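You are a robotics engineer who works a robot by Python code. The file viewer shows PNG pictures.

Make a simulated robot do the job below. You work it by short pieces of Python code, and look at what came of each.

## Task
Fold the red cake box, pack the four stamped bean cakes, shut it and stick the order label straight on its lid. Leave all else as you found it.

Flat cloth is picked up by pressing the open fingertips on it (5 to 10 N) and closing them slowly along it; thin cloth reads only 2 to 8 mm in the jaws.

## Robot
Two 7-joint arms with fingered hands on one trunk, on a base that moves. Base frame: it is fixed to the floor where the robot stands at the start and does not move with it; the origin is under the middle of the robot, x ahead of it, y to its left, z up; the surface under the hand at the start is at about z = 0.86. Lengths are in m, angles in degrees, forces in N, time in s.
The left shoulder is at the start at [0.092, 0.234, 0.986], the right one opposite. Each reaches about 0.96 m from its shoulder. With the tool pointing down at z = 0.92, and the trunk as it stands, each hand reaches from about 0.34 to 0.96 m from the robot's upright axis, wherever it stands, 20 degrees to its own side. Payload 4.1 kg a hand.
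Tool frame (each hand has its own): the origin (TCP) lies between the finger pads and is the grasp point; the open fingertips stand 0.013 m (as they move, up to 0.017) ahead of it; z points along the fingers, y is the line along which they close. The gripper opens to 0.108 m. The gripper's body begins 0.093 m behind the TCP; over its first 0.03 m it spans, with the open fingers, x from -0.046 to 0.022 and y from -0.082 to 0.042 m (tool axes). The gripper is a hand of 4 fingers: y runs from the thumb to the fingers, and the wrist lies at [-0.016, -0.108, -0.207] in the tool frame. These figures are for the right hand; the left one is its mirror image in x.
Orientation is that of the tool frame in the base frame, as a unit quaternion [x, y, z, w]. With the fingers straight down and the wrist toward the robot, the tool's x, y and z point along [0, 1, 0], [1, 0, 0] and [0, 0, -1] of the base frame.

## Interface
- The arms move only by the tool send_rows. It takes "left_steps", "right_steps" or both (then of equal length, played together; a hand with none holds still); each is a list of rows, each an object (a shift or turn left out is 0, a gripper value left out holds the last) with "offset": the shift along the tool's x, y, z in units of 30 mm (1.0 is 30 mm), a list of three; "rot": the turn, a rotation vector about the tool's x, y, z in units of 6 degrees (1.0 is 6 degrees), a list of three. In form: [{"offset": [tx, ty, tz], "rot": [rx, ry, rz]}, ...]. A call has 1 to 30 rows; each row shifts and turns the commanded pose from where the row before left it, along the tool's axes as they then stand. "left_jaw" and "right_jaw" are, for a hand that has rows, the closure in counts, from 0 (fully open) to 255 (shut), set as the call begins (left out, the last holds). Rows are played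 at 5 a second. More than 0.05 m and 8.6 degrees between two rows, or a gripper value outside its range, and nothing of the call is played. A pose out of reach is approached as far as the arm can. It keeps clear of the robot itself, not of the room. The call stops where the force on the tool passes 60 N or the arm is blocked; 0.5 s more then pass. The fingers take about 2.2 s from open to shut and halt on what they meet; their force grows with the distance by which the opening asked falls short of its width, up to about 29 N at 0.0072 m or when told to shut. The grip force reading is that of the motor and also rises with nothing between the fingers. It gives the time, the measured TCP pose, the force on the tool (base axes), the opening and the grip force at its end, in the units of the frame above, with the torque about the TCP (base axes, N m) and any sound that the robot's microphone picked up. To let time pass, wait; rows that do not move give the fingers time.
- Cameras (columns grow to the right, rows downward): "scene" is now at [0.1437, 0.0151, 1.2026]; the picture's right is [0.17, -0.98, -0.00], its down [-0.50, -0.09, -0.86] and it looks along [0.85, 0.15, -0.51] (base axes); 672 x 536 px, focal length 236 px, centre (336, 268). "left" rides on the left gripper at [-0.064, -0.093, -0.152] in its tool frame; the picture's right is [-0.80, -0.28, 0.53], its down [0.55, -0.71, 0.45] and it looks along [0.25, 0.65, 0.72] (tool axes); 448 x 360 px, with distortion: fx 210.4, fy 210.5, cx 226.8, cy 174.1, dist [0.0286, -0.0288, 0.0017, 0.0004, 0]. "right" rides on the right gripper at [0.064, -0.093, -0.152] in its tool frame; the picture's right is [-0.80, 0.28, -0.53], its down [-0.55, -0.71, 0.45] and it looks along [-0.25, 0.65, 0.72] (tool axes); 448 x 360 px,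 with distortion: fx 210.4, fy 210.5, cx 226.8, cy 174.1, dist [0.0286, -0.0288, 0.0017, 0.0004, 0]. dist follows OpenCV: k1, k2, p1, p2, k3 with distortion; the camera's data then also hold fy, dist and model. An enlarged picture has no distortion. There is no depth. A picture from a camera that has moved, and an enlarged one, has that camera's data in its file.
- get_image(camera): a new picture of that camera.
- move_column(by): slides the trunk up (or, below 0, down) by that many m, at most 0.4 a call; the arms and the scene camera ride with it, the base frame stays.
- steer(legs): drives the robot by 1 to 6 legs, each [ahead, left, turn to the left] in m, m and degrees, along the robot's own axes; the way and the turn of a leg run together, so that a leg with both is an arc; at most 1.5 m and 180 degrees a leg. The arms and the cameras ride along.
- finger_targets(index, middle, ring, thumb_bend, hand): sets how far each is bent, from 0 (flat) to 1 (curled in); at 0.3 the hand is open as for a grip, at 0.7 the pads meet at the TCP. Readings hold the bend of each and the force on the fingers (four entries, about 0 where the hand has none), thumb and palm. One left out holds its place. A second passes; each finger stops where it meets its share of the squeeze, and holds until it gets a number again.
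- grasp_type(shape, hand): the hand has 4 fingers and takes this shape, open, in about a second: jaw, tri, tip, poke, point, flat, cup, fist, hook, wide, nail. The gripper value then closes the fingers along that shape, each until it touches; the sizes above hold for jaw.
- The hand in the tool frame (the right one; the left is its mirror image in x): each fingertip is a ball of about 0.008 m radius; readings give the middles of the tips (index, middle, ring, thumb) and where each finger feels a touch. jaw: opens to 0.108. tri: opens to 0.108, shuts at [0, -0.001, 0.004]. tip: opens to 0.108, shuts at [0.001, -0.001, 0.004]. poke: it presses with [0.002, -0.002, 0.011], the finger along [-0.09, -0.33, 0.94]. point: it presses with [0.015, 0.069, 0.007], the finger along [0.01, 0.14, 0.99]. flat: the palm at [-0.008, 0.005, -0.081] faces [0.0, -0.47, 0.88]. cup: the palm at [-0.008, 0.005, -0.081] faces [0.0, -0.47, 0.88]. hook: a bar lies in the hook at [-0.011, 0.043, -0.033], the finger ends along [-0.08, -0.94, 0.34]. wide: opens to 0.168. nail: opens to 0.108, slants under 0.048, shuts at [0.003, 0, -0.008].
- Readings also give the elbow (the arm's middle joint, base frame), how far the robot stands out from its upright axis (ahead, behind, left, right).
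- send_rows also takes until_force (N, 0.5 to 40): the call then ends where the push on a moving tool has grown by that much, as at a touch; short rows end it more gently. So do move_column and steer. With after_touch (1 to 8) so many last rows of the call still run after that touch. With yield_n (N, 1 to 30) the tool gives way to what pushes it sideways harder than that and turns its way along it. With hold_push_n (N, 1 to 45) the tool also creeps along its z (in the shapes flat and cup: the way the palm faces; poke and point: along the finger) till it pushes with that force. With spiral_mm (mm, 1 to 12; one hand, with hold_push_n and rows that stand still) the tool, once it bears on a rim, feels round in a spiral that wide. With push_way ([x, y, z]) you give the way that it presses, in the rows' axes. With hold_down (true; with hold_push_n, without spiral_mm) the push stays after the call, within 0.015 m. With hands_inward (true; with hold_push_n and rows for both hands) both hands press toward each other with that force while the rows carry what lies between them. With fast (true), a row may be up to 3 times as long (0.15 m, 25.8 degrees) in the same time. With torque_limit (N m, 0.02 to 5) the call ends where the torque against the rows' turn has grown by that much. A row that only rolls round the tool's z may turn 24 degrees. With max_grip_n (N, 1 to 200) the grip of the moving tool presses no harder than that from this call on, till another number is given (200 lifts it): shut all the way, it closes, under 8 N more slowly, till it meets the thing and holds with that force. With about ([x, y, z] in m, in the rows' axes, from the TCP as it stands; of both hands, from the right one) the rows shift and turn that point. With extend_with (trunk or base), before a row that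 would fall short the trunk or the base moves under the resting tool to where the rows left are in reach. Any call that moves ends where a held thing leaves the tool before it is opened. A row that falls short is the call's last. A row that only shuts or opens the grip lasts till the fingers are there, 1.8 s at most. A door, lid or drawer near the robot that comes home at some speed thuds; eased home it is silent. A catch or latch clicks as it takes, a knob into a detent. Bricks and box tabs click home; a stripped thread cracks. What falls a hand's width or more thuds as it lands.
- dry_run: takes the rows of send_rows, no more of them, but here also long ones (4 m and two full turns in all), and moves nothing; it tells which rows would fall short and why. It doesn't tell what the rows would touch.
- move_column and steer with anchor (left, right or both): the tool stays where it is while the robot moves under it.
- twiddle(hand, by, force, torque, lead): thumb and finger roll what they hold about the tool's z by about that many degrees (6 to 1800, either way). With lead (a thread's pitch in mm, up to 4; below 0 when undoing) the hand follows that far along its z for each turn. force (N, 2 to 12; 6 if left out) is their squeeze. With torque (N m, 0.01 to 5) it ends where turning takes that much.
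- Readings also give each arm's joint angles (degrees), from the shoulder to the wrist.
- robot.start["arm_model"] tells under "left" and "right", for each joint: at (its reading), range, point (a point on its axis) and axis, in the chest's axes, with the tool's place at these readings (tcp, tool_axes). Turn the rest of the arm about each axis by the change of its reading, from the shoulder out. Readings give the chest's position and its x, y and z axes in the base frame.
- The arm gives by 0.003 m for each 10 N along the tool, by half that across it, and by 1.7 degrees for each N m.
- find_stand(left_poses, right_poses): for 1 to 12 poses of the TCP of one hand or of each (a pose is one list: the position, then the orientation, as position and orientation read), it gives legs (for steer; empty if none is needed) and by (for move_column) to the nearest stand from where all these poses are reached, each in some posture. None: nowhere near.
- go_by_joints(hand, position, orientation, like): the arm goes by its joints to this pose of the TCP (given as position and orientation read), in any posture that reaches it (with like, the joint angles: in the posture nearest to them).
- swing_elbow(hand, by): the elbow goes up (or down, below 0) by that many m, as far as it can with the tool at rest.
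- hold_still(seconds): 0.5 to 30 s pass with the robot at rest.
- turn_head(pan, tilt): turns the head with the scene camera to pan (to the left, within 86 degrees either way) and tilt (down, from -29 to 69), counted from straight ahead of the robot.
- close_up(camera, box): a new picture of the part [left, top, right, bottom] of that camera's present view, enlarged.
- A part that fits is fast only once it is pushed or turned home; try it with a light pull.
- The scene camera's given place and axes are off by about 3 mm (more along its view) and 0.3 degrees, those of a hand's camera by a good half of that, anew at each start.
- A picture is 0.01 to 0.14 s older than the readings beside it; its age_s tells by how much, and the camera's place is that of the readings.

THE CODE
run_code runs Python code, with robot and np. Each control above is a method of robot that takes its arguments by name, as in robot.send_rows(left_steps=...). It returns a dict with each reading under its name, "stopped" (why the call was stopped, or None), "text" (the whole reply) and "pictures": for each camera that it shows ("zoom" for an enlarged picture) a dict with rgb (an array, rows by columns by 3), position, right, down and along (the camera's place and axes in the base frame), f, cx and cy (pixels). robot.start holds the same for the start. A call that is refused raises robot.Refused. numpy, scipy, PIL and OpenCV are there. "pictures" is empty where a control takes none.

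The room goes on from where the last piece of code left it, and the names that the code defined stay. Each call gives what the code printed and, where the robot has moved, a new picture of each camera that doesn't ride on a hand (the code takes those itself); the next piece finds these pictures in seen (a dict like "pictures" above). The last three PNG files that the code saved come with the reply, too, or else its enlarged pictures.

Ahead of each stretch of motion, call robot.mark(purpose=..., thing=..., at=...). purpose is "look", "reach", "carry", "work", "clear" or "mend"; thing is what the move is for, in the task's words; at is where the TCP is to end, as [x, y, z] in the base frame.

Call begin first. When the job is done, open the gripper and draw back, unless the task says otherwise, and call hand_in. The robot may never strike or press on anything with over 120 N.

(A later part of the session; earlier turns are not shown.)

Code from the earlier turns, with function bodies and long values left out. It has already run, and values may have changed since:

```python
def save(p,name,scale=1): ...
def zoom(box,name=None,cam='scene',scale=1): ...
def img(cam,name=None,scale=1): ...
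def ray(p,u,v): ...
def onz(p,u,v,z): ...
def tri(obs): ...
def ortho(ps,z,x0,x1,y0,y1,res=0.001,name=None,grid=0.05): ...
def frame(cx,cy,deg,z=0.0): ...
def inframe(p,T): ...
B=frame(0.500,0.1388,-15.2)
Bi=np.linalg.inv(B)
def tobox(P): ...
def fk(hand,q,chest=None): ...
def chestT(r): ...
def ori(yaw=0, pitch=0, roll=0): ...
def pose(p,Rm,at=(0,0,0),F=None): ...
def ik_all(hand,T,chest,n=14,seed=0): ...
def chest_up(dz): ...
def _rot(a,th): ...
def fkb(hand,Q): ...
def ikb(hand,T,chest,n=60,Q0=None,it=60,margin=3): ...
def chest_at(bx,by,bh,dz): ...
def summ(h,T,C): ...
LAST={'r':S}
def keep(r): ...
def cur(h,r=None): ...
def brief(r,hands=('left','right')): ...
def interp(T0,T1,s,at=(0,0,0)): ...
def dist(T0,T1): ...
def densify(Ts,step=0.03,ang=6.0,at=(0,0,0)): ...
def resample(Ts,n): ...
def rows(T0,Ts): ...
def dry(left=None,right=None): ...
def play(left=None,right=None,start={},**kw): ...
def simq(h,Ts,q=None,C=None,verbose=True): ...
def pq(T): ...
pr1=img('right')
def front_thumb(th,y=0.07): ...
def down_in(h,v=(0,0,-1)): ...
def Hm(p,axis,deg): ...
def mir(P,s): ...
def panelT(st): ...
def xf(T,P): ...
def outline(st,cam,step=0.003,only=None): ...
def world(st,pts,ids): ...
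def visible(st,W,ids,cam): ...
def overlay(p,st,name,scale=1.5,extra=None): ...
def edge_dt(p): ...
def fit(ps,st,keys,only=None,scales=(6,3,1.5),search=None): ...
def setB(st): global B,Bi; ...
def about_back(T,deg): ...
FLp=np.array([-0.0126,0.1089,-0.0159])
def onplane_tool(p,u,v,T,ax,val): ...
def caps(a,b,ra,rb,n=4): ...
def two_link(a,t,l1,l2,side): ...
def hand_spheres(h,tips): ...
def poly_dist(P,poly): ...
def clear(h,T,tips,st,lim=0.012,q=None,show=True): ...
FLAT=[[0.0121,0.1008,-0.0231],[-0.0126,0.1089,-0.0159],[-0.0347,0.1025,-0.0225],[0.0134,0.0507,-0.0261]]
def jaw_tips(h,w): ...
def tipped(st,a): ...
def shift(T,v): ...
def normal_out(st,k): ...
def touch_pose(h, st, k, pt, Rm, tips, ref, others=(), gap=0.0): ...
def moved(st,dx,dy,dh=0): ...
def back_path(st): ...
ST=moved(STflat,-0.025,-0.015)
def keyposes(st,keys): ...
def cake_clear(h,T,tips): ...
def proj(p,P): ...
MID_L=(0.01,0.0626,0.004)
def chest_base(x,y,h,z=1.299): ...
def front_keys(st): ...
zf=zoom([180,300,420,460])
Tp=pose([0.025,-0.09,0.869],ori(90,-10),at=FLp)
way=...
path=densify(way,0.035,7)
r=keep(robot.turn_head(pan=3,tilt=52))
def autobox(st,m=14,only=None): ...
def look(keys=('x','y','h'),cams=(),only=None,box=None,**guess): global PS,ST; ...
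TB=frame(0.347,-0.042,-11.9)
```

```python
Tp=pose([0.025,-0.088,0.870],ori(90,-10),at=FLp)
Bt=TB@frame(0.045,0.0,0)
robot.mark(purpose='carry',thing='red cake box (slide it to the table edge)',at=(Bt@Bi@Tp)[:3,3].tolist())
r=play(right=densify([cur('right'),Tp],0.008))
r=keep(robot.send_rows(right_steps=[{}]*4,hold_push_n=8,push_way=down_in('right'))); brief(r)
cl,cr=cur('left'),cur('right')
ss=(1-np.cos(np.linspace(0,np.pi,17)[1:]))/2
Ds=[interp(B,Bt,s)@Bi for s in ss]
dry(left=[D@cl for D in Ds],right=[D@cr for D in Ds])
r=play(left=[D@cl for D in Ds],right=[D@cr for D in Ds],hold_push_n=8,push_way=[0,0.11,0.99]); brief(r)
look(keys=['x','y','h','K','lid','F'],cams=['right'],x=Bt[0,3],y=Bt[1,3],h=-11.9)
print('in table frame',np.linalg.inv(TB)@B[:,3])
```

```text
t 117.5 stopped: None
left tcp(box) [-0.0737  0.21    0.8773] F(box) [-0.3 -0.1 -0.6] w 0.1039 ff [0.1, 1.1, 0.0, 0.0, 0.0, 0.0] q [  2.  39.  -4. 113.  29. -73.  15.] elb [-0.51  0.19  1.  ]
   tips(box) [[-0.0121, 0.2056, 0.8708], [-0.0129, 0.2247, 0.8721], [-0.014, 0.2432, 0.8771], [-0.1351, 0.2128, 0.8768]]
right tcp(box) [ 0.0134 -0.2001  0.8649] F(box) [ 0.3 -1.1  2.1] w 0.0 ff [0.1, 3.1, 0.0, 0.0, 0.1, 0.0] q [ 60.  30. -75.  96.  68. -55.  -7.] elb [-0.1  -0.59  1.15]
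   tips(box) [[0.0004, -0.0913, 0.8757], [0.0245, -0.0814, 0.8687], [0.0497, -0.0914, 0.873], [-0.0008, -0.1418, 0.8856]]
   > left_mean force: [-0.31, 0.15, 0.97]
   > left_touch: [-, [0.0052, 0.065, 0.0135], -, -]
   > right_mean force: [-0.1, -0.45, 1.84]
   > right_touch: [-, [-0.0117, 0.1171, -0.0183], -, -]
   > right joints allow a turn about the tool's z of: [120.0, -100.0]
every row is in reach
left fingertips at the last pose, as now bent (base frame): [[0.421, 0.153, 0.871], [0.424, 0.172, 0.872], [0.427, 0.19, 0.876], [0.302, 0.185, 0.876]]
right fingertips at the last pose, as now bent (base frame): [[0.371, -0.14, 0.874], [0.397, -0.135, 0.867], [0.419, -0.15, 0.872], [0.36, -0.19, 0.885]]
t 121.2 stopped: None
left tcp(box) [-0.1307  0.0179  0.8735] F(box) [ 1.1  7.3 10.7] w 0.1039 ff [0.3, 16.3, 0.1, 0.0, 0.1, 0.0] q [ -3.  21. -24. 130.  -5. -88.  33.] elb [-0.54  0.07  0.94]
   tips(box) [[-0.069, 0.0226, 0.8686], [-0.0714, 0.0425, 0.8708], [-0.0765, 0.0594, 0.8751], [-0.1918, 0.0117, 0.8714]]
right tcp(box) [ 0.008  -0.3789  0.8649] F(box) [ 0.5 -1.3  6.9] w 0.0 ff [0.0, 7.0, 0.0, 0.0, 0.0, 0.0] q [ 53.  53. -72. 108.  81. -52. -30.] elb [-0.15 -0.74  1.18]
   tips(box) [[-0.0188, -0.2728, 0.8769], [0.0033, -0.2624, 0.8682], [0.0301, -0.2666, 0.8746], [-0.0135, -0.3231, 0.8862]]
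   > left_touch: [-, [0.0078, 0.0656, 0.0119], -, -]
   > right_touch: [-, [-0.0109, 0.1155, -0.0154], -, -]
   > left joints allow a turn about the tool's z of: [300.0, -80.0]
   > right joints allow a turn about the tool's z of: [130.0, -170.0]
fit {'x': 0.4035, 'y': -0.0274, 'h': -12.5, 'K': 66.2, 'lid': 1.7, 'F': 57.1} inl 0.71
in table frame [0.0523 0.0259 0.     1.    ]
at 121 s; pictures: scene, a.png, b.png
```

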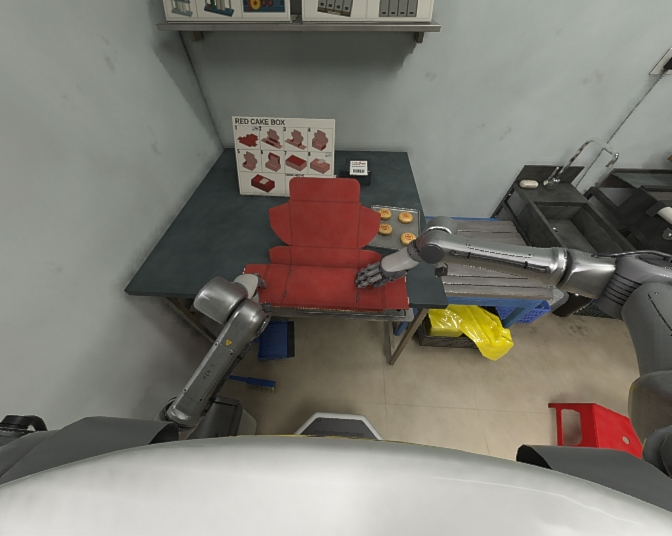

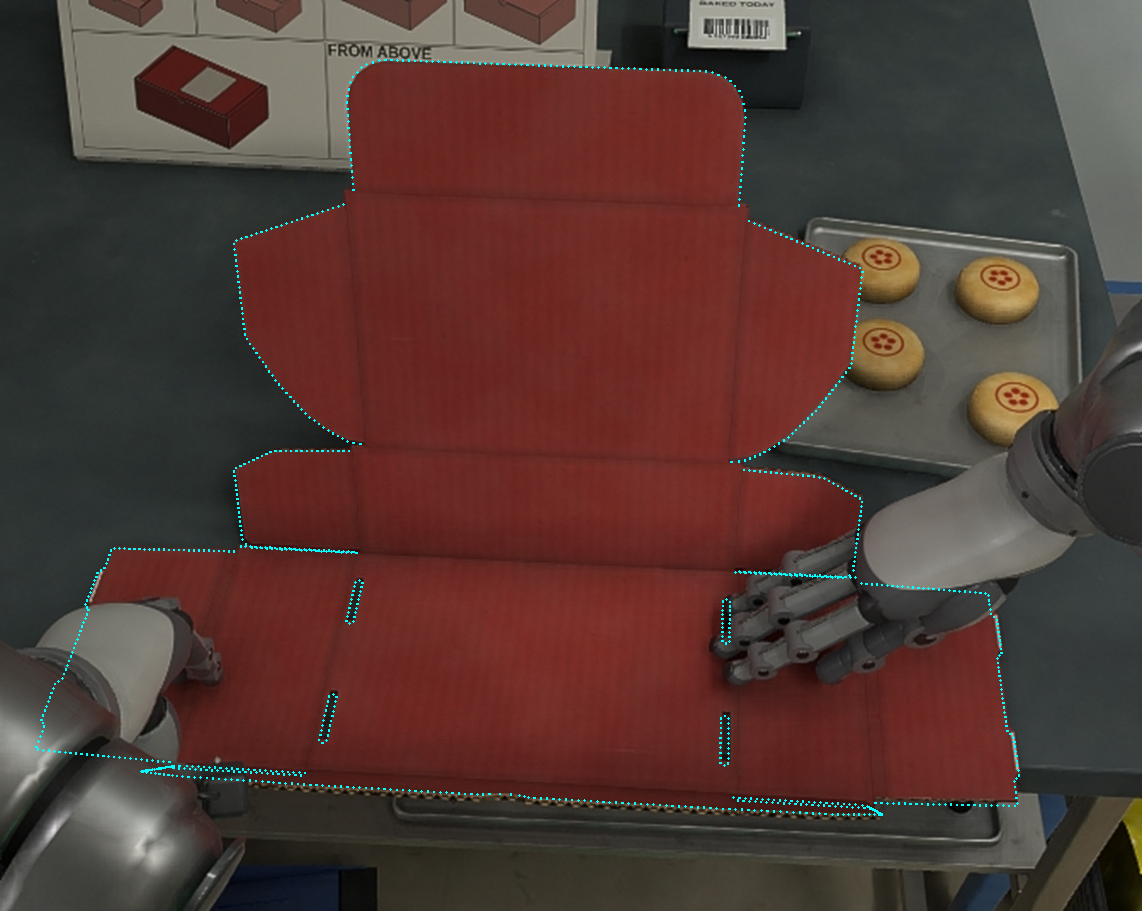

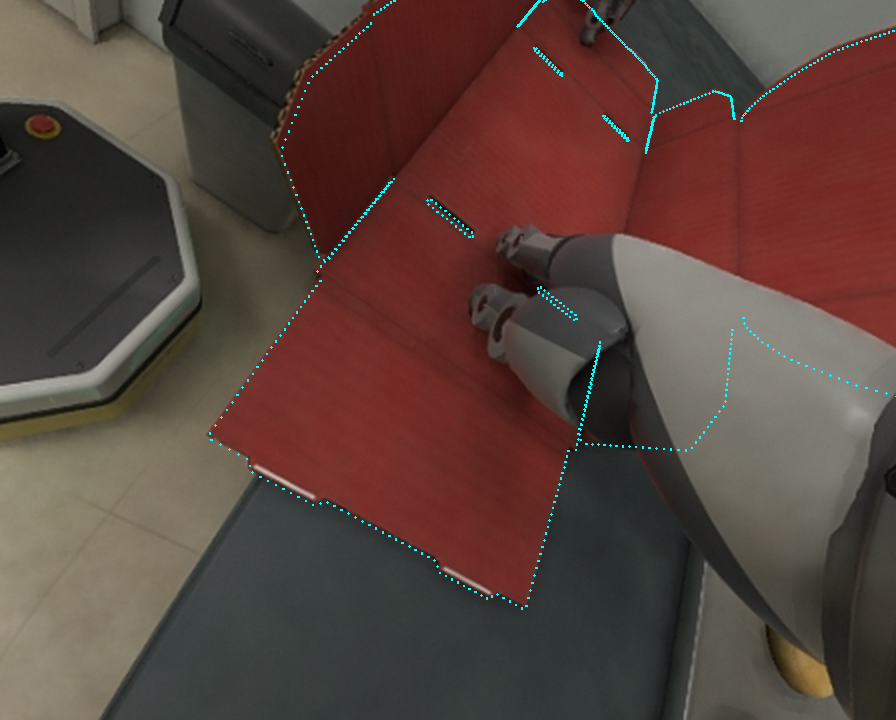

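```python
Bt=TB@frame(0.0445,0.02,0)
cl,cr=cur('left'),cur('right')
Ds=[interp(B,Bt,s)@Bi for s in (0.3,0.7,1,1)]
r=play(left=[D@cl for D in Ds],right=[D@cr for D in Ds],hold_push_n=10,push_way=[0,0.11,0.99])
r=keep(robot.send_rows(right_steps=[{}]*3,hold_push_n=15,push_way=down_in('right'),hold_down=True))
look(keys=['x','y','h','K','lid','F'],x=Bt[0,3],y=Bt[1,3],h=-12.1)
print('in table frame',np.linalg.inv(TB)@B[:,3]); brief(r)
JL=jaw_tips('left',0.108)
for xf_ in(0.01,0.015,0.02,0.025):
    T=pose([xf_,0.05,0.871],ori(0,-3),at=MID_L)
    print(xf_,[c for c in clear('left',T,JL,{**ST,'F':90},0.02) if c[1] in('F','K','lid')])
```

```text
fit {'x': 0.3993, 'y': -0.0348, 'h': -10.9, 'K': 67.4, 'lid': 1.2, 'F': 55.0} inl 0.81
in table frame [0.0497 0.0178 0.     1.    ]
t 123.6 stopped: None
left tcp(box) [-0.0834  0.1888  0.8746] F(box) [ 2.8  3.6 10.1] w 0.1039 ff [0.0, 15.2, 0.1, 0.0, 0.0, 0.1] q [ -4.  20. -25. 131.  -7. -89.  34.] elb [-0.47  0.3   0.93]
   tips(box) [[-0.0217, 0.1844, 0.8699], [-0.0228, 0.2045, 0.8713], [-0.0237, 0.222, 0.8763], [-0.1448, 0.1915, 0.8723]]
right tcp(box) [-0.0006 -0.2236  0.8586] F(box) [ 1.1 -2.6 12.9] w 0.0 ff [0.1, 12.6, 0.0, 0.0, 0.0, 0.1] q [ 51.  54. -72. 108.  82. -51. -32.] elb [-0.21 -0.55  1.18]
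   tips(box) [[-0.0118, -0.1151, 0.8732], [0.0124, -0.1048, 0.8674], [0.0375, -0.1159, 0.8709], [-0.0139, -0.1658, 0.8813]]
   > left_mean force: [3.45, 4.62, 11.04]
   > left_touch: [-, [0.0066, 0.0644, 0.0116], -, -]
   > right_mean force: [0.58, -2.4, 10.78]
   > right_touch: [-, [-0.0112, 0.1174, -0.0188], -, -]
   > right joints allow a turn about the tool's z of: [160.0, -170.0]
0.01 []
0.015 []
0.02 [(8, 'F', 'thumb')]
0.025 [(4, 'F', 'thumb')]
at 124 s; pictures: scene, a.png
```

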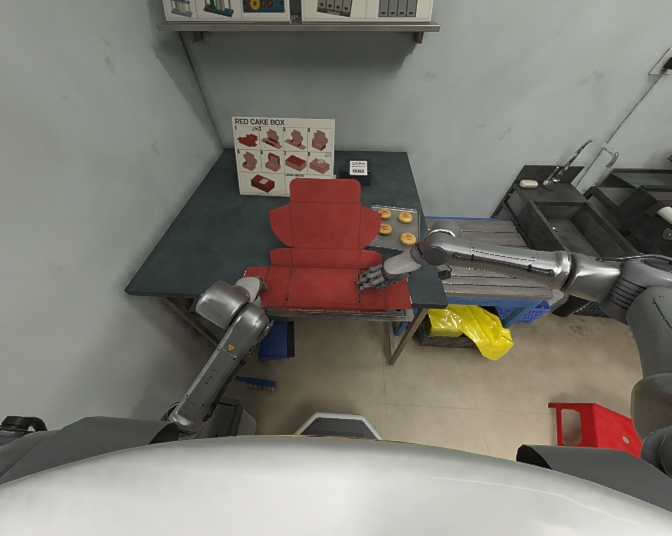

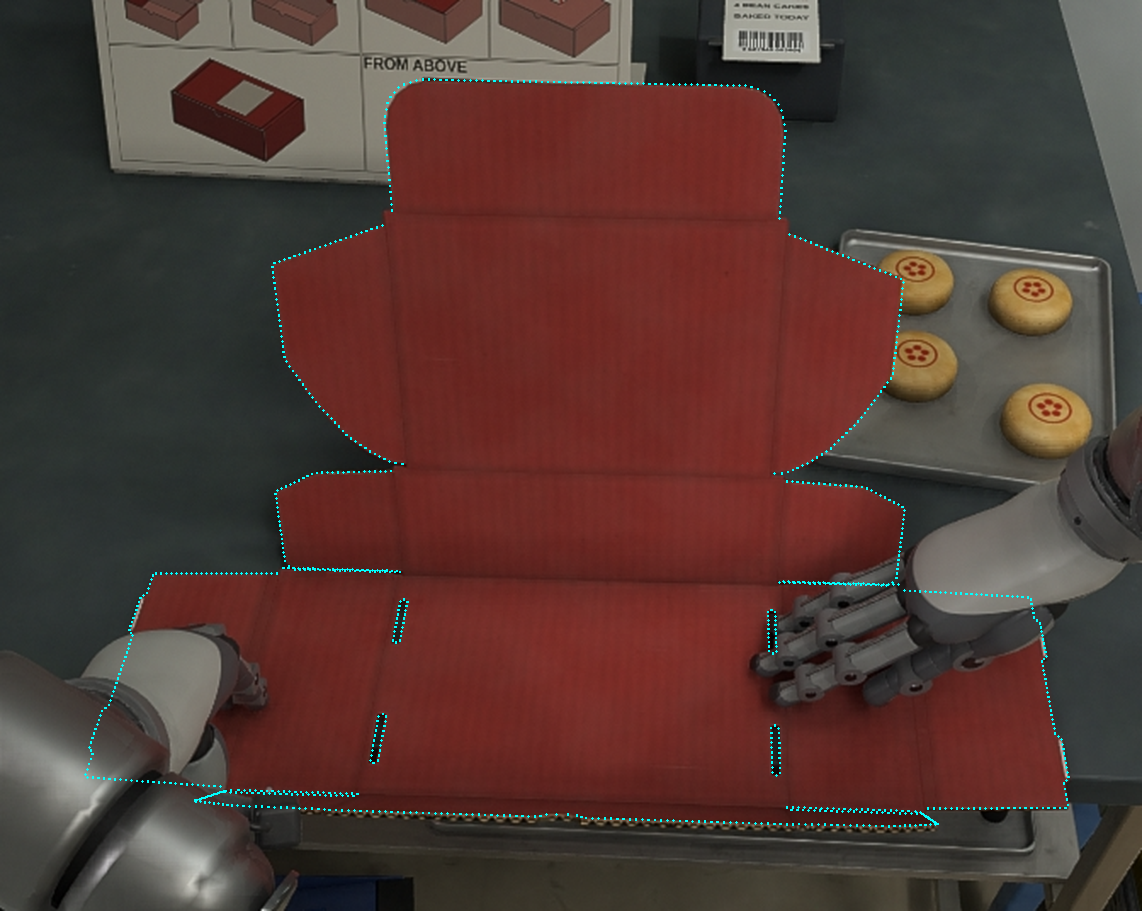

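```python
c=cur('left')
Th=pose([0.018,0.042,0.876],ori(0,-3,2),at=MID_L)
robot.mark(purpose='work',thing='front wall of the red cake box (hold it upright)',at=Th[:3,3].tolist())
r=play(left=[shift(c,(0,0,z)) for z in (0.003,0.007,0.013,0.021,0.028)],left_jaw=0); brief(r)
look(keys=['x','y','h','K','lid','F'])
Th=pose([0.018,0.042,0.876],ori(0,-3,2),at=MID_L)
Lp=densify([cur('left'),pose([-0.024,0.16,0.89],ori(0,-3,2),at=MID_L),pose([-0.022,0.05,0.885],ori(0,-3,2),at=MID_L)],0.03)+densify([pose([-0.022,0.05,0.885],ori(0,-3,2),at=MID_L),Th],0.01)
print([clear('left',T,JL,ST,0.003) for T in Lp[:6]])
r=play(left=Lp); brief(r)
look(keys=['x','y','h','K','lid','F'],cams=['left','right'],F=82)
```

```text
t 125.8 stopped: None
left tcp(box) [-0.0838  0.1884  0.8963] F(box) [0.8 0.1 0.2] w 0.1039 ff [0.1, 0.0, 0.1, 0.0, 0.1, 0.1] q [ -2.  20. -24. 134.  -4. -95.  33.] elb [-0.45  0.31  0.93]
   tips(box) [[-0.0222, 0.1834, 0.8898], [-0.0234, 0.2016, 0.8908], [-0.0237, 0.221, 0.896], [-0.1451, 0.1918, 0.8958]]
right tcp(box) [ 0.0002 -0.2219  0.8598] F(box) [ 0.9 -0.6 15.1] w 0.0 ff [0.2, 14.9, 0.1, 0.1, 0.0, 0.1] q [ 51.  54. -71. 108.  82. -51. -33.] elb [-0.21 -0.55  1.18]
   tips(box) [[-0.0116, -0.1136, 0.8753], [0.0117, -0.1052, 0.8685], [0.0377, -0.1141, 0.8731], [-0.0134, -0.1644, 0.8829]]
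   > right_touch: [-, [-0.0105, 0.1142, -0.0168], -, -]
   > left joints allow a turn about the tool's z of: [300.0, -70.0]
fit {'x': 0.3948, 'y': -0.0351, 'h': -9.0, 'K': 67.0, 'lid': 1.6, 'F': 55.2} inl 0.78
[[], [], [], [], [], []]
t 128.5 stopped: None
left tcp(box) [-0.0446  0.0314  0.8838] F(box) [-1.9  0.5  4.4] w 0.1055 ff [0.1, 0.1, 0.0, 0.0, 4.9, 0.1] q [  12.   11.  -42.  120.  -11. -100.   46.] elb [-0.36  0.25  0.93]
   tips(box) [[0.0162, 0.0222, 0.8754], [0.0163, 0.0405, 0.8762], [0.0174, 0.0599, 0.8811], [-0.1056, 0.0389, 0.8852]]
right tcp(box) [-0.0028 -0.2209  0.86  ] F(box) [ 0.5  0.1 14.3] w 0.0 ff [0.1, 15.0, 0.0, 0.0, 0.0, 0.1] q [ 51.  54. -71. 108.  82. -51. -33.] elb [-0.22 -0.54  1.18]
   tips(box) [[-0.0111, -0.1123, 0.8755], [0.0132, -0.1049, 0.8672], [0.0382, -0.1144, 0.8733], [-0.0145, -0.163, 0.8831]]
   > left_touch: [-, -, -, [-0.0013, -0.0377, -0.0473]]
   > right_touch: [-, [-0.0112, 0.1151, -0.0161], -, -]
   > left joints allow a turn about the tool's z of: [280.0, -40.0]
fit {'x': 0.395, 'y': -0.0344, 'h': -9.4, 'K': 67.9, 'lid': 0.3, 'F': 88.8} inl 0.63
at 128 s; pictures: scene, a.png, b.png, c.png
```

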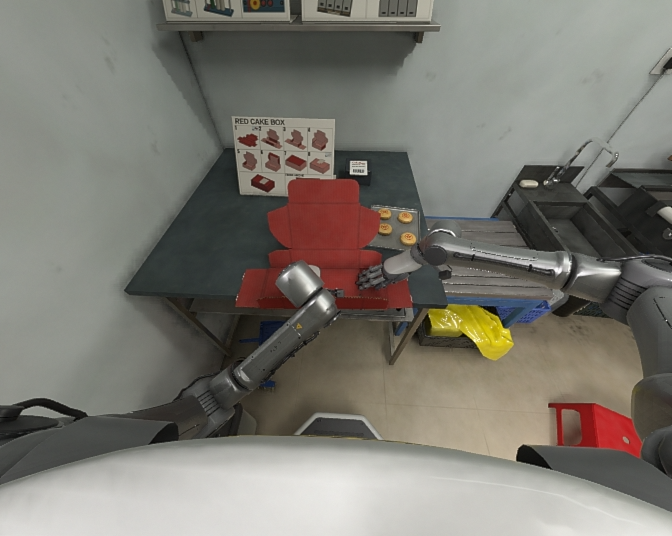

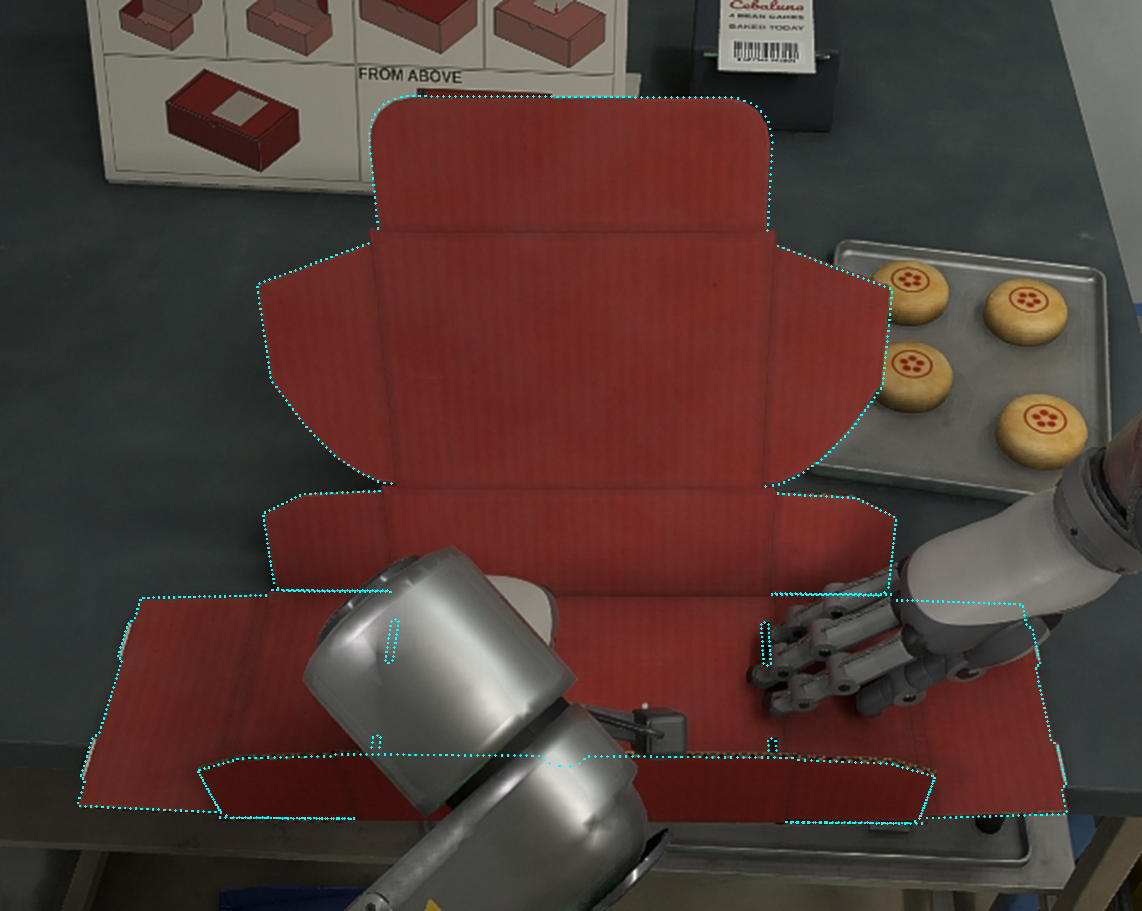

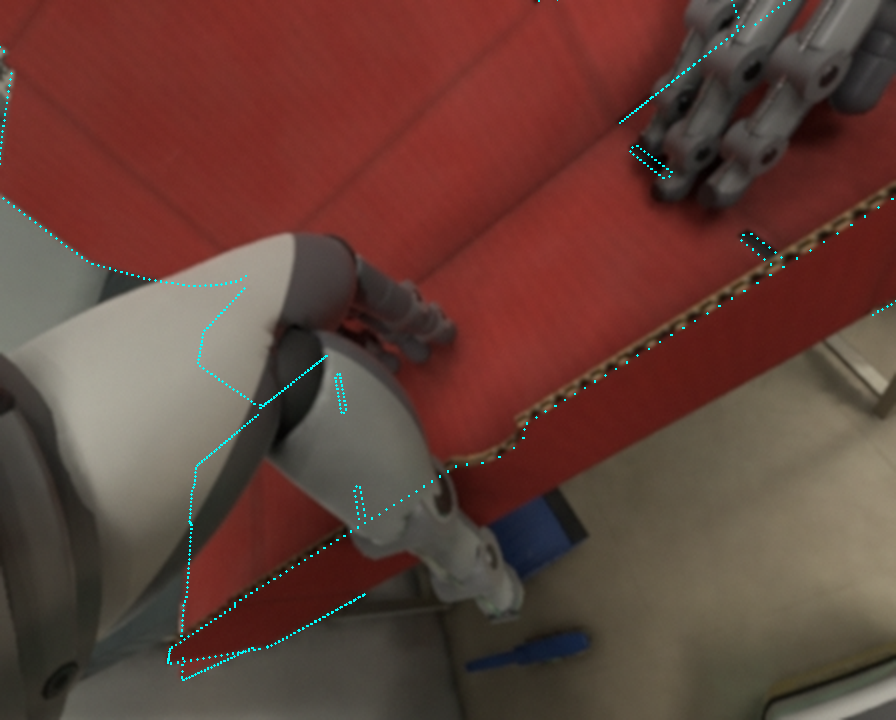

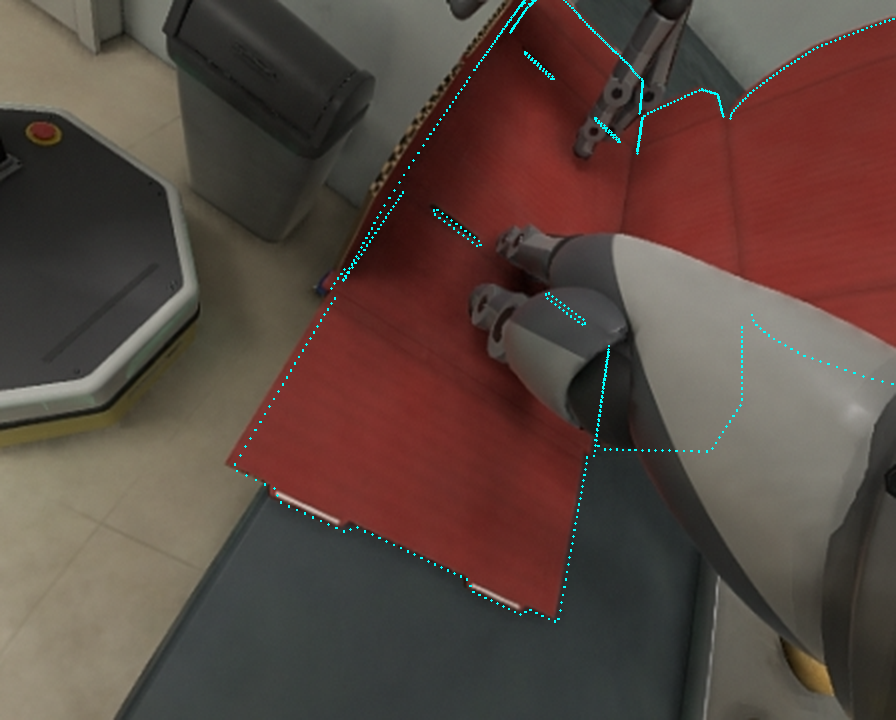

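```python
c=cur('left')
r=play(left=[shift(c,(-0.005,0,-0.001)),shift(c,(-0.008,0,-0.004)),shift(c,(-0.003,0,-0.0055))]); brief(r,['left'])
r=keep(robot.send_rows(left_steps=[{}]*6,hold_push_n=16,push_way=down_in('left'),hold_down=True)); brief(r)
look(keys=['x','y','h','K','lid','F'],cams=['left','right'])
```

```text
t 129.6 stopped: None
left tcp(box) [-0.047   0.0299  0.8789] F(box) [-2.5 -0.   6.3] w 0.1003 ff [0.1, 0.1, 0.0, 0.1, 5.9, 0.0] q [ 12.  11. -43. 120. -11. -99.  47.] elb [-0.36  0.24  0.93]
   tips(box) [[0.0139, 0.0213, 0.8706], [0.0137, 0.0396, 0.8713], [0.0147, 0.059, 0.8762], [-0.1035, 0.0367, 0.8798]]
   > left_touch: [-, -, -, [-0.0004, -0.0413, -0.0517]]
   > right_touch: [-, [-0.0113, 0.1152, -0.0168], -, -]
   > left joints allow a turn about the tool's z of: [280.0, -40.0]
t 131.3 stopped: None
left tcp(box) [-0.0469  0.0287  0.8765] F(box) [-5.   1.1 15.2] w 0.099 ff [0.0, 13.4, 0.0, 0.0, 2.1, 0.1] q [ 11.  12. -44. 120. -13. -97.  47.] elb [-0.36  0.24  0.93]
   tips(box) [[0.0142, 0.0203, 0.87], [0.0136, 0.0399, 0.8716], [0.0148, 0.058, 0.8756], [-0.1035, 0.0353, 0.8757]]
right tcp(box) [-0.0033 -0.2209  0.8602] F(box) [ 0.2  1.2 15.3] w 0.0 ff [0.0, 15.1, 0.0, 0.1, 0.0, 0.1] q [ 51.  54. -71. 108.  82. -51. -33.] elb [-0.22 -0.54  1.18]
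   tips(box) [[-0.0122, -0.1123, 0.8759], [0.0124, -0.1051, 0.8682], [0.0371, -0.1142, 0.8738], [-0.0154, -0.1631, 0.8834]]
   > left_mean force: [-3.52, 0.62, 12.3]
   > left_touch: [-, [0.0048, 0.0626, 0.0123], -, [-0.0015, -0.0378, -0.0572]]
   > right_mean force: [0.99, 0.72, 15.23]
   > right_touch: [-, [-0.0122, 0.1146, -0.0154], -, -]
   > left joints allow a turn about the tool's z of: [280.0, -40.0]
fit {'x': 0.3955, 'y': -0.0348, 'h': -9.3, 'K': 68.8, 'lid': -0.7, 'F': 88.0} inl 0.60
at 132 s; pictures: scene, a.png, b.png, c.png
```

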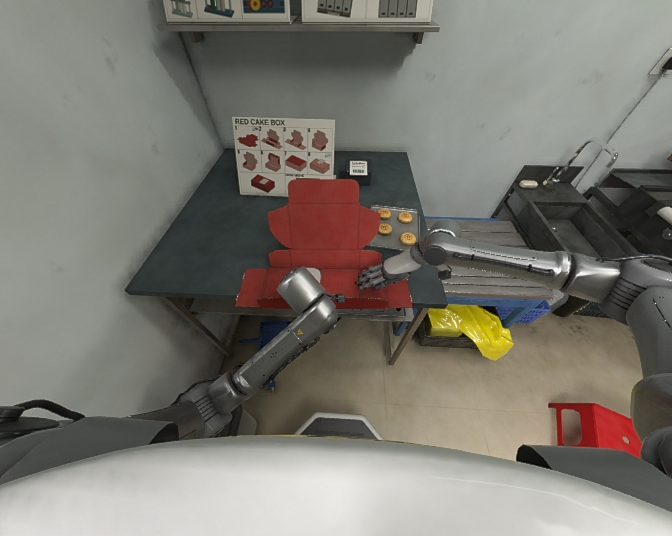

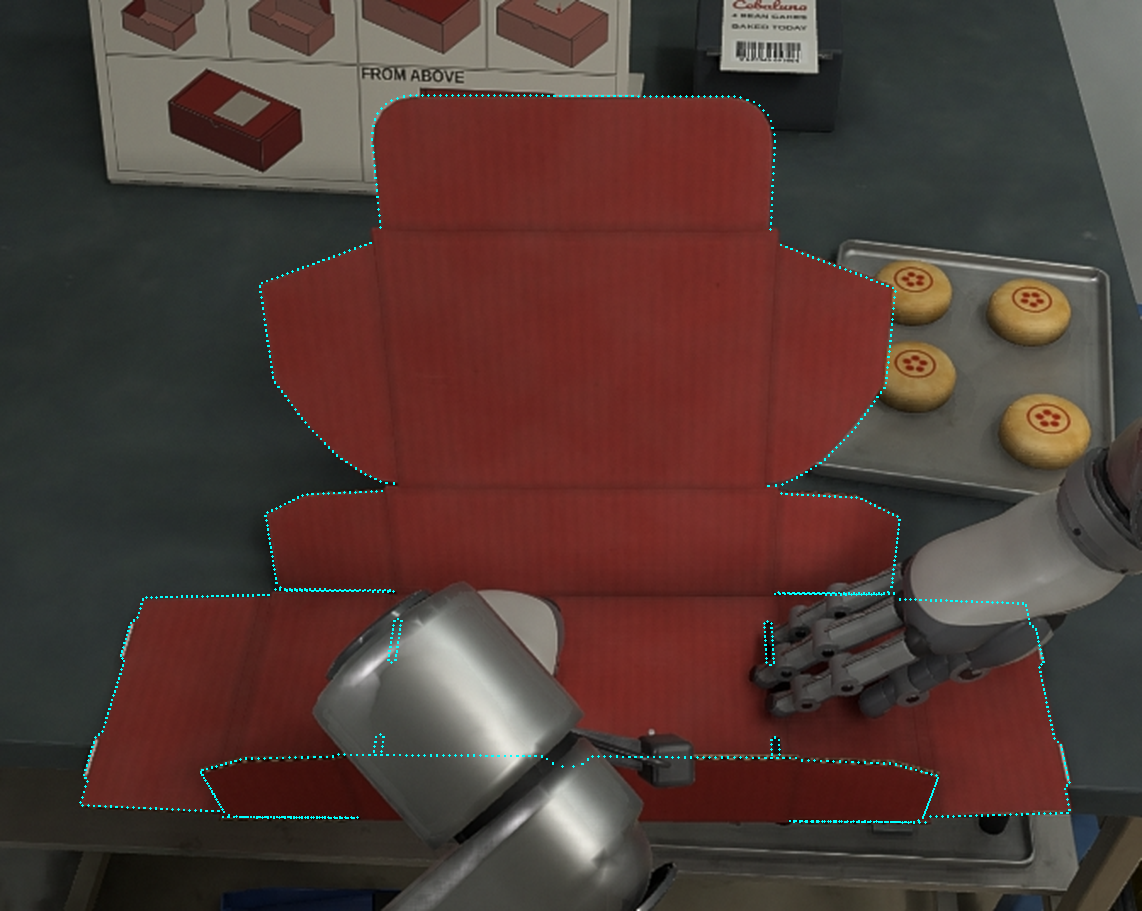

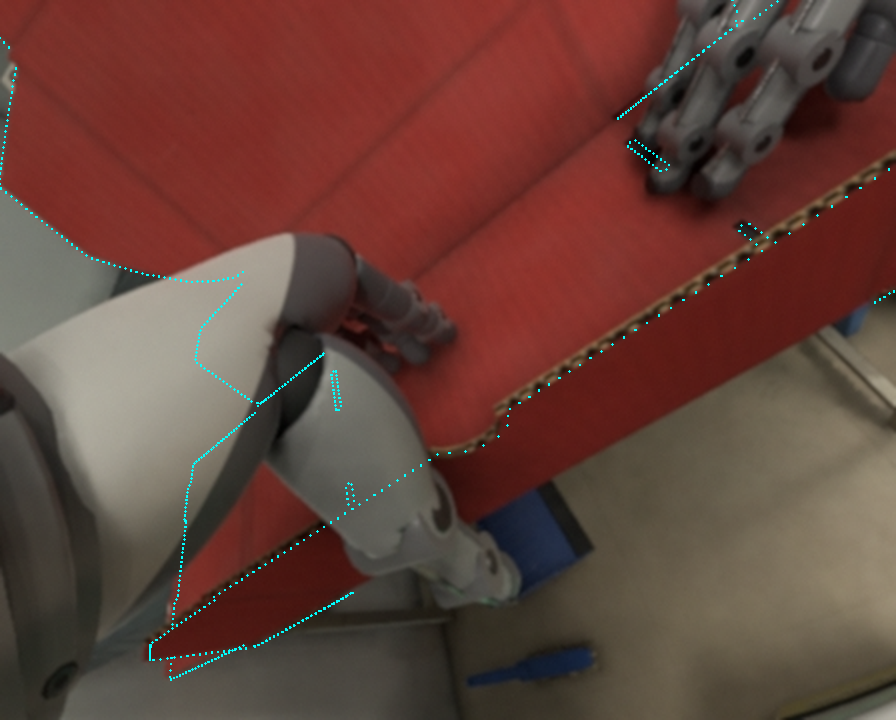

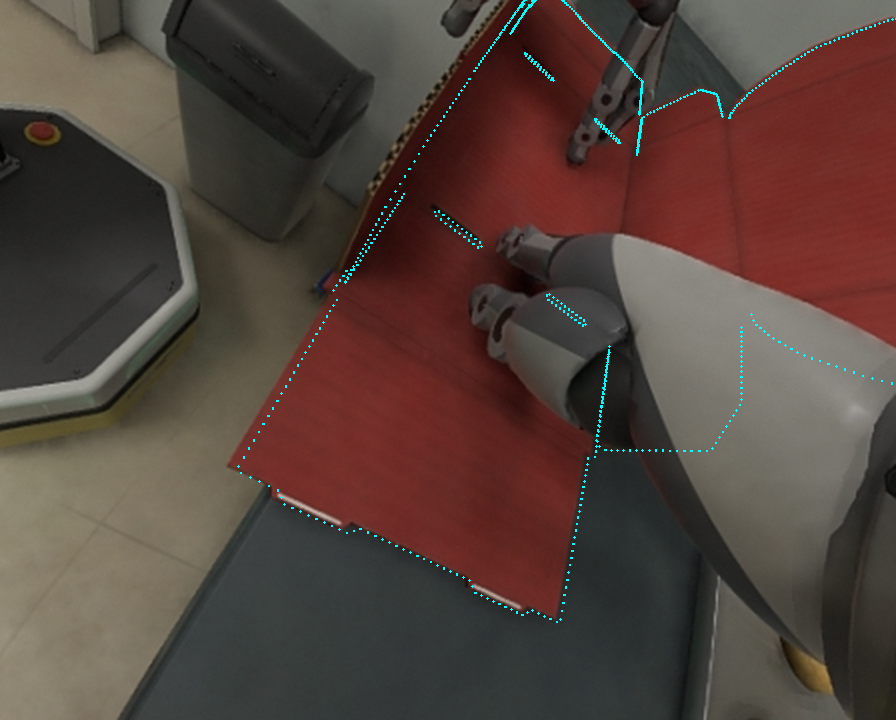

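```python
flat=['floor','oR','iR','sR','oL','iL','sL']
for p in PS:
    s=fit(p,ST,['x','y','h'] if p is PS[0] else ['x','y'],only=flat); print('   in box frame',tobox([s['x'],s['y'],0]).round(4))
def ear_keys(h,st,k,keys,tips):
    out=[]; sx=1 if k[1]=='K' else -1; sy=1 if k[2]=='L' else -1
    for a,r_,hh,yaw,pit,ref in keys:
        s={**st,k:a}
        T,info=touch_pose(h,s,k,(sx*(0.077+hh),sy*(0.1155+r_)),ori(yaw*-sy,pit),tips,ref)
        out.append((a,T,info,s))
    return out
def report(h,K,tips,q=None,lim=0.008,ref=1):
    q=LAST['r'][h+'_joint angles'] if q is None else q; C=chestT(LAST['r'])
    for a,T,info,s in K:
        Q,el=ikb(h,T,C,Q0=[q]); q=Q[0] if len(Q) else q
        tp=tips(a) if callable(tips) else tips
        print(a,info,tobox(xf(T,tp[ref])).round(3),Q.round().tolist(),[c for c in clear(h,T,tp,s,lim,q=q) if c[1:]!=('table','arm')])
    return q
EK=ear_keys('right',ST,'eKR',[(0,0.056,0.036,100,6,0),(22,0.058,0.036,96,4,0),(45,0.058,0.036,88,2,0),(68,0.058,0.036,78,0,1),(90,0.058,0.036,70,-3,1),(112,0.058,0.036,62,-5,2),(134,0.058,0.036,58,-5,2)],FLAT)
q=report('right',EK,FLAT)
st2={**ST,'eKR':70}
EF=ear_keys('right',st2,'eFR',[(0,0.056,0.042,62,-5,2),(22,0.058,0.042,66,-5,2),(45,0.058,0.042,72,-5,2),(68,0.058,0.042,80,-5,1),(90,0.058,0.042,88,-5,1),(112,0.058,0.042,95,-5,0),(134,0.058,0.042,98,-5,0)],FLAT)
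q=report('right',EF,FLAT,q)
```

```text
fit {'x': 0.3953, 'y': -0.0352, 'h': -9.1} inl 0.69
   in box frame [-0.0002 -0.0004  0.    ]
fit {'x': 0.3973, 'y': -0.0345} inl 0.39
   in box frame [0.0017 0.0006 0.    ]
fit {'x': 0.3923, 'y': -0.0344} inl 0.66
   in box frame [-0.0033 -0.0001  0.    ]
0 (5, ('eKR', 'index')) [ 0.126 -0.159  0.882] [[60.0, 36.0, -62.0, 52.0, 117.0, -73.0, -89.0]] [(0, 'eKR', 'index'), (5, 'eKR', 'index tip')]
22 (0, None) [ 0.102 -0.162  0.892] [[57.0, 45.0, -65.0, 72.0, 115.0, -63.0, -77.0]] [(0, 'eKR', 'index'), (0, 'eKR', 'index tip')]
45 (0, None) [ 0.083 -0.156  0.9  ] [[56.0, 53.0, -69.0, 89.0, 109.0, -51.0, -59.0]] [(0, 'eKR', 'index tip'), (2, 'eKR', 'index')]
68 (0, None) [ 0.043 -0.146  0.912] [[57.0, 62.0, -78.0, 110.0, 91.0, -38.0, -30.0]] [(0, 'eKR', 'middle tip'), (2, 'eKR', 'index tip'), (4, 'eKR', 'middle'), (8, 'eKR', 'index')]
90 (0, None) [ 0.036 -0.125  0.915] [[59.0, 62.0, -83.0, 118.0, 70.0, -37.0, -2.0]] [(0, 'eKR', 'middle tip'), (5, 'eKR', 'index tip'), (6, 'eKR', 'middle')]
112 (9, ('eKR', 'middle tip')) [ 0.017 -0.095  0.909] [[55.0, 59.0, -82.0, 125.0, 50.0, -44.0, 22.0]] [(0, 'eKR', 'middle tip'), (8, 'eKR', 'middle')]
134 (2, ('eKR', 'middle tip')) [ 0.028 -0.067  0.905] [[53.0, 54.0, -81.0, 123.0, 45.0, -48.0, 30.0]] [(0, 'eKR', 'middle tip'), (2, 'eKR', 'ring tip'), (7, 'eKR', 'middle')]
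0 (0, None) [-0.105 -0.156  0.895] [[40.0, 73.0, -84.0, 140.0, 32.0, -42.0, 27.0]] [(0, 'eFR', 'ring tip'), (2, 'eFR', 'ring')]
22 (0, None) [-0.083 -0.159  0.896] [[46.0, 73.0, -86.0, 136.0, 42.0, -38.0, 19.0]] [(0, 'eFR', 'ring tip'), (4, 'eFR', 'ring')]
45 (0, None) [-0.063 -0.151  0.897] [[54.0, 71.0, -90.0, 131.0, 54.0, -34.0, 7.0]] [(0, 'eFR', 'ring tip'), (5, 'eFR', 'middle tip'), (5, 'eFR', 'ring')]
68 (0, None) [-0.028 -0.146  0.904] [[67.0, 67.0, -96.0, 123.0, 77.0, -31.0, -14.0]] [(0, 'eFR', 'middle tip'), (4, 'eFR', 'ring tip'), (6, 'eFR', 'middle')]
90 (0, None) [-0.02  -0.125  0.904] [[71.0, 62.0, -97.0, 117.0, 91.0, -32.0, -29.0]] [(0, 'eFR', 'middle tip'), (6, 'eFR', 'middle'), (7, 'eFR', 'index tip')]
112 (0, None) [ 0.003 -0.093  0.897] [[73.0, 54.0, -94.0, 107.0, 102.0, -37.0, -43.0]] [(0, 'eFR', 'index tip'), (0, 'eKR', 'ring'), (4, 'eFR', 'index'), (5, 'eFR', 'middle tip')]
134 (0, None) [-0.007 -0.071  0.896] [[73.0, 52.0, -94.0, 107.0, 102.0, -38.0, -44.0]] [(0, 'eFR', 'index tip'), (4, 'eFR', 'index')]
at 132 s; pictures: none, as the robot has not moved
```

```python
EK=ear_keys('right',ST,'eKR',[(0,0.054,0.043,94,4,0),(22,0.058,0.04,93,3,0),(45,0.058,0.038,87,1,0),(68,0.058,0.036,78,0,1),(90,0.058,0.036,70,-3,1),(112,0.058,0.036,64,-5,1),(135,0.058,0.036,60,-5,1)],FLAT)
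T0=shift(EK[0][1],(0.006,0,0))
robot.mark(purpose='reach',thing='back right ear of the red cake box',at=T0[:3,3].tolist())
c=cur('right')
r=play(right=[shift(c,(0,0,z)) for z in (0.004,0.009,0.015,0.022,0.03,0.038)]); brief(r)
way=[cur('right'),pose([0.04,-0.205,0.90],ori(90,-3),at=FLp),shift(T0,(-0.012,-0.05,0.004)),T0]
path=densify(way,0.03,6)
for T in path: print(tobox(xf(T,FLAT[1])).round(3),clear('right',T,FLAT,ST,0.006))
def tray_clear(h,T,tips):
    Sp,N=hand_spheres(h,tips); W=xf(T,Sp[:,:3]); poly=[(0.548,-0.202),(0.482,-0.39),(0.70,-0.47),(0.778,-0.283)]
    P=W.copy(); P[:,2]=np.maximum(P[:,2]-0.876,0); return round(float((poly_dist(P,poly)-Sp[:,3]).min()),3)
print([tray_clear('right',T,FLAT) for T in path[-5:]])
```

```text
t 134.5 stopped: None
left tcp(box) [-0.047   0.0286  0.8761] F(box) [-3.4  0.3 14.5] w 0.1003 ff [0.1, 12.6, 0.0, 0.0, 2.4, 0.0] q [ 11.  12. -44. 120. -13. -97.  48.] elb [-0.36  0.25  0.93]
   tips(box) [[0.0142, 0.02, 0.8698], [0.018, 0.0388, 0.8718], [0.0148, 0.0577, 0.8756], [-0.1035, 0.0353, 0.8751]]
right tcp(box) [-0.0041 -0.2211  0.8906] F(box) [-0.2 -0.3 -0.3] w 0.0 ff [0.0, 0.0, 0.1, 0.0, 0.1, 0.0] q [ 54.  54. -71. 111.  82. -56. -28.] elb [-0.21 -0.54  1.2 ]
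   tips(box) [[-0.0133, -0.1118, 0.9004], [0.0108, -0.1055, 0.8924], [0.036, -0.1137, 0.8978], [-0.0162, -0.1621, 0.9108]]
   > left_touch: [-, [0.0043, 0.0668, 0.0119], -, [-0.0004, -0.037, -0.0576]]
   > right joints allow a turn about the tool's z of: [130.0, -170.0]
[ 0.019 -0.135  0.891] []
[ 0.026 -0.158  0.894] []
[ 0.033 -0.181  0.897] []
[ 0.04  -0.205  0.9  ] []
[ 0.061 -0.206  0.898] []
[ 0.083 -0.207  0.896] []
[ 0.104 -0.208  0.894] []
[ 0.125 -0.209  0.892] []
[ 0.131 -0.184  0.89 ] []
[ 0.137 -0.159  0.888] []
[0.057, 0.037, 0.02, 0.017, 0.015]
at 135 s; pictures: scene
```

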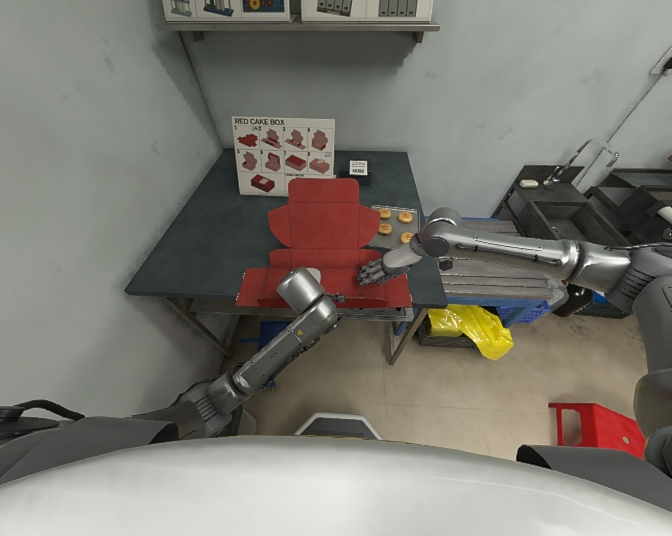

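```python
r=play(right=path[:-1]); brief(r)
look(keys=['x','y','h','K','F'],cams=['right'])
EK=ear_keys('right',ST,'eKR',[(0,0.054,0.043,94,4,0),(22,0.058,0.04,93,3,0),(45,0.058,0.038,87,1,0),(68,0.058,0.036,78,0,1),(90,0.058,0.036,70,-3,1),(112,0.058,0.036,64,-5,1),(135,0.058,0.036,60,-5,1)],FLAT)
P=densify([cur('right'),shift(EK[0][1],(0.005,0,0))]+[k[1] for k in EK[1:]],0.02,5)
robot.mark(purpose='work',thing='back right ear of the red cake box (fold in)',at=P[-1][:3,3].tolist())
r=play(right=P); brief(r)
look(keys=['x','y','h','K','F','eKR'],cams=['left','right'],eKR=128)
```

```text
t 139.6 stopped: None
left tcp(box) [-0.0432  0.0292  0.876 ] F(box) [ 2.9 -0.4 14.7] w 0.1002 ff [0.0, 13.9, 0.0, 0.0, 1.9, 0.1] q [ 11.  12. -44. 120. -13. -96.  48.] elb [-0.37  0.25  0.93]
   tips(box) [[0.0179, 0.0204, 0.87], [0.0182, 0.0399, 0.8718], [0.0186, 0.0581, 0.8757], [-0.0997, 0.0361, 0.8748]]
right tcp(box) [ 0.1267 -0.293   0.8665] F(box) [0.4 0.6 0.7] w 0.0 ff [0.1, 0.0, 0.1, 0.0, 0.0, 0.0] q [ 56.  43. -60.  65. 113. -68. -79.] elb [-0.17 -0.48  1.18]
   tips(box) [[0.1067, -0.1906, 0.9016], [0.13, -0.1801, 0.8955], [0.1559, -0.1867, 0.899], [0.1091, -0.242, 0.8998]]
   > left_touch: [-, [0.0054, 0.0649, 0.0126], -, [-0.0012, -0.0373, -0.0584]]
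   > right joints allow a turn about the tool's z of: [40.0, -40.0]
fit {'x': 0.3977, 'y': -0.0357, 'h': -9.3, 'K': 68.1, 'F': 86.7} inl 0.77
t 143.8 stopped: None
left tcp(box) [-0.0457  0.03    0.8764] F(box) [ 2.9  0.3 16. ] w 0.1003 ff [0.0, 15.5, 0.0, 0.0, 1.3, 0.1] q [ 11.  12. -44. 120. -14. -96.  48.] elb [-0.37  0.25  0.93]
   tips(box) [[0.0156, 0.0213, 0.871], [0.0151, 0.0402, 0.8712], [0.0162, 0.059, 0.8766], [-0.1022, 0.0369, 0.8746]]
right tcp(box) [-0.0205 -0.1694  0.9071] F(box) [-0.7 -0.2 -0.6] w 0.0 ff [0.0, 0.5, 0.1, 0.0, 0.0, 0.1] q [ 48.  53. -70. 121.  52. -53.  18.] elb [-0.24 -0.54  1.16]
   tips(box) [[0.021, -0.074, 0.9209], [0.047, -0.0748, 0.9167], [0.0653, -0.0946, 0.923], [-0.0041, -0.1133, 0.9318]]
   > left_touch: [-, [0.0053, 0.0642, 0.0138], -, [-0.0012, -0.0368, -0.0578]]
   > right_touch: [-, [-0.0149, 0.1227, -0.0193], -, -]
   > right joints allow a turn about the tool's z of: [90.0, -200.0]
fit {'x': 0.3982, 'y': -0.0353, 'h': -9.6, 'K': 67.3, 'F': 86.6, 'eKR': 129.5} inl 0.66
at 144 s; pictures: scene, a.png, b.png, c.png
```

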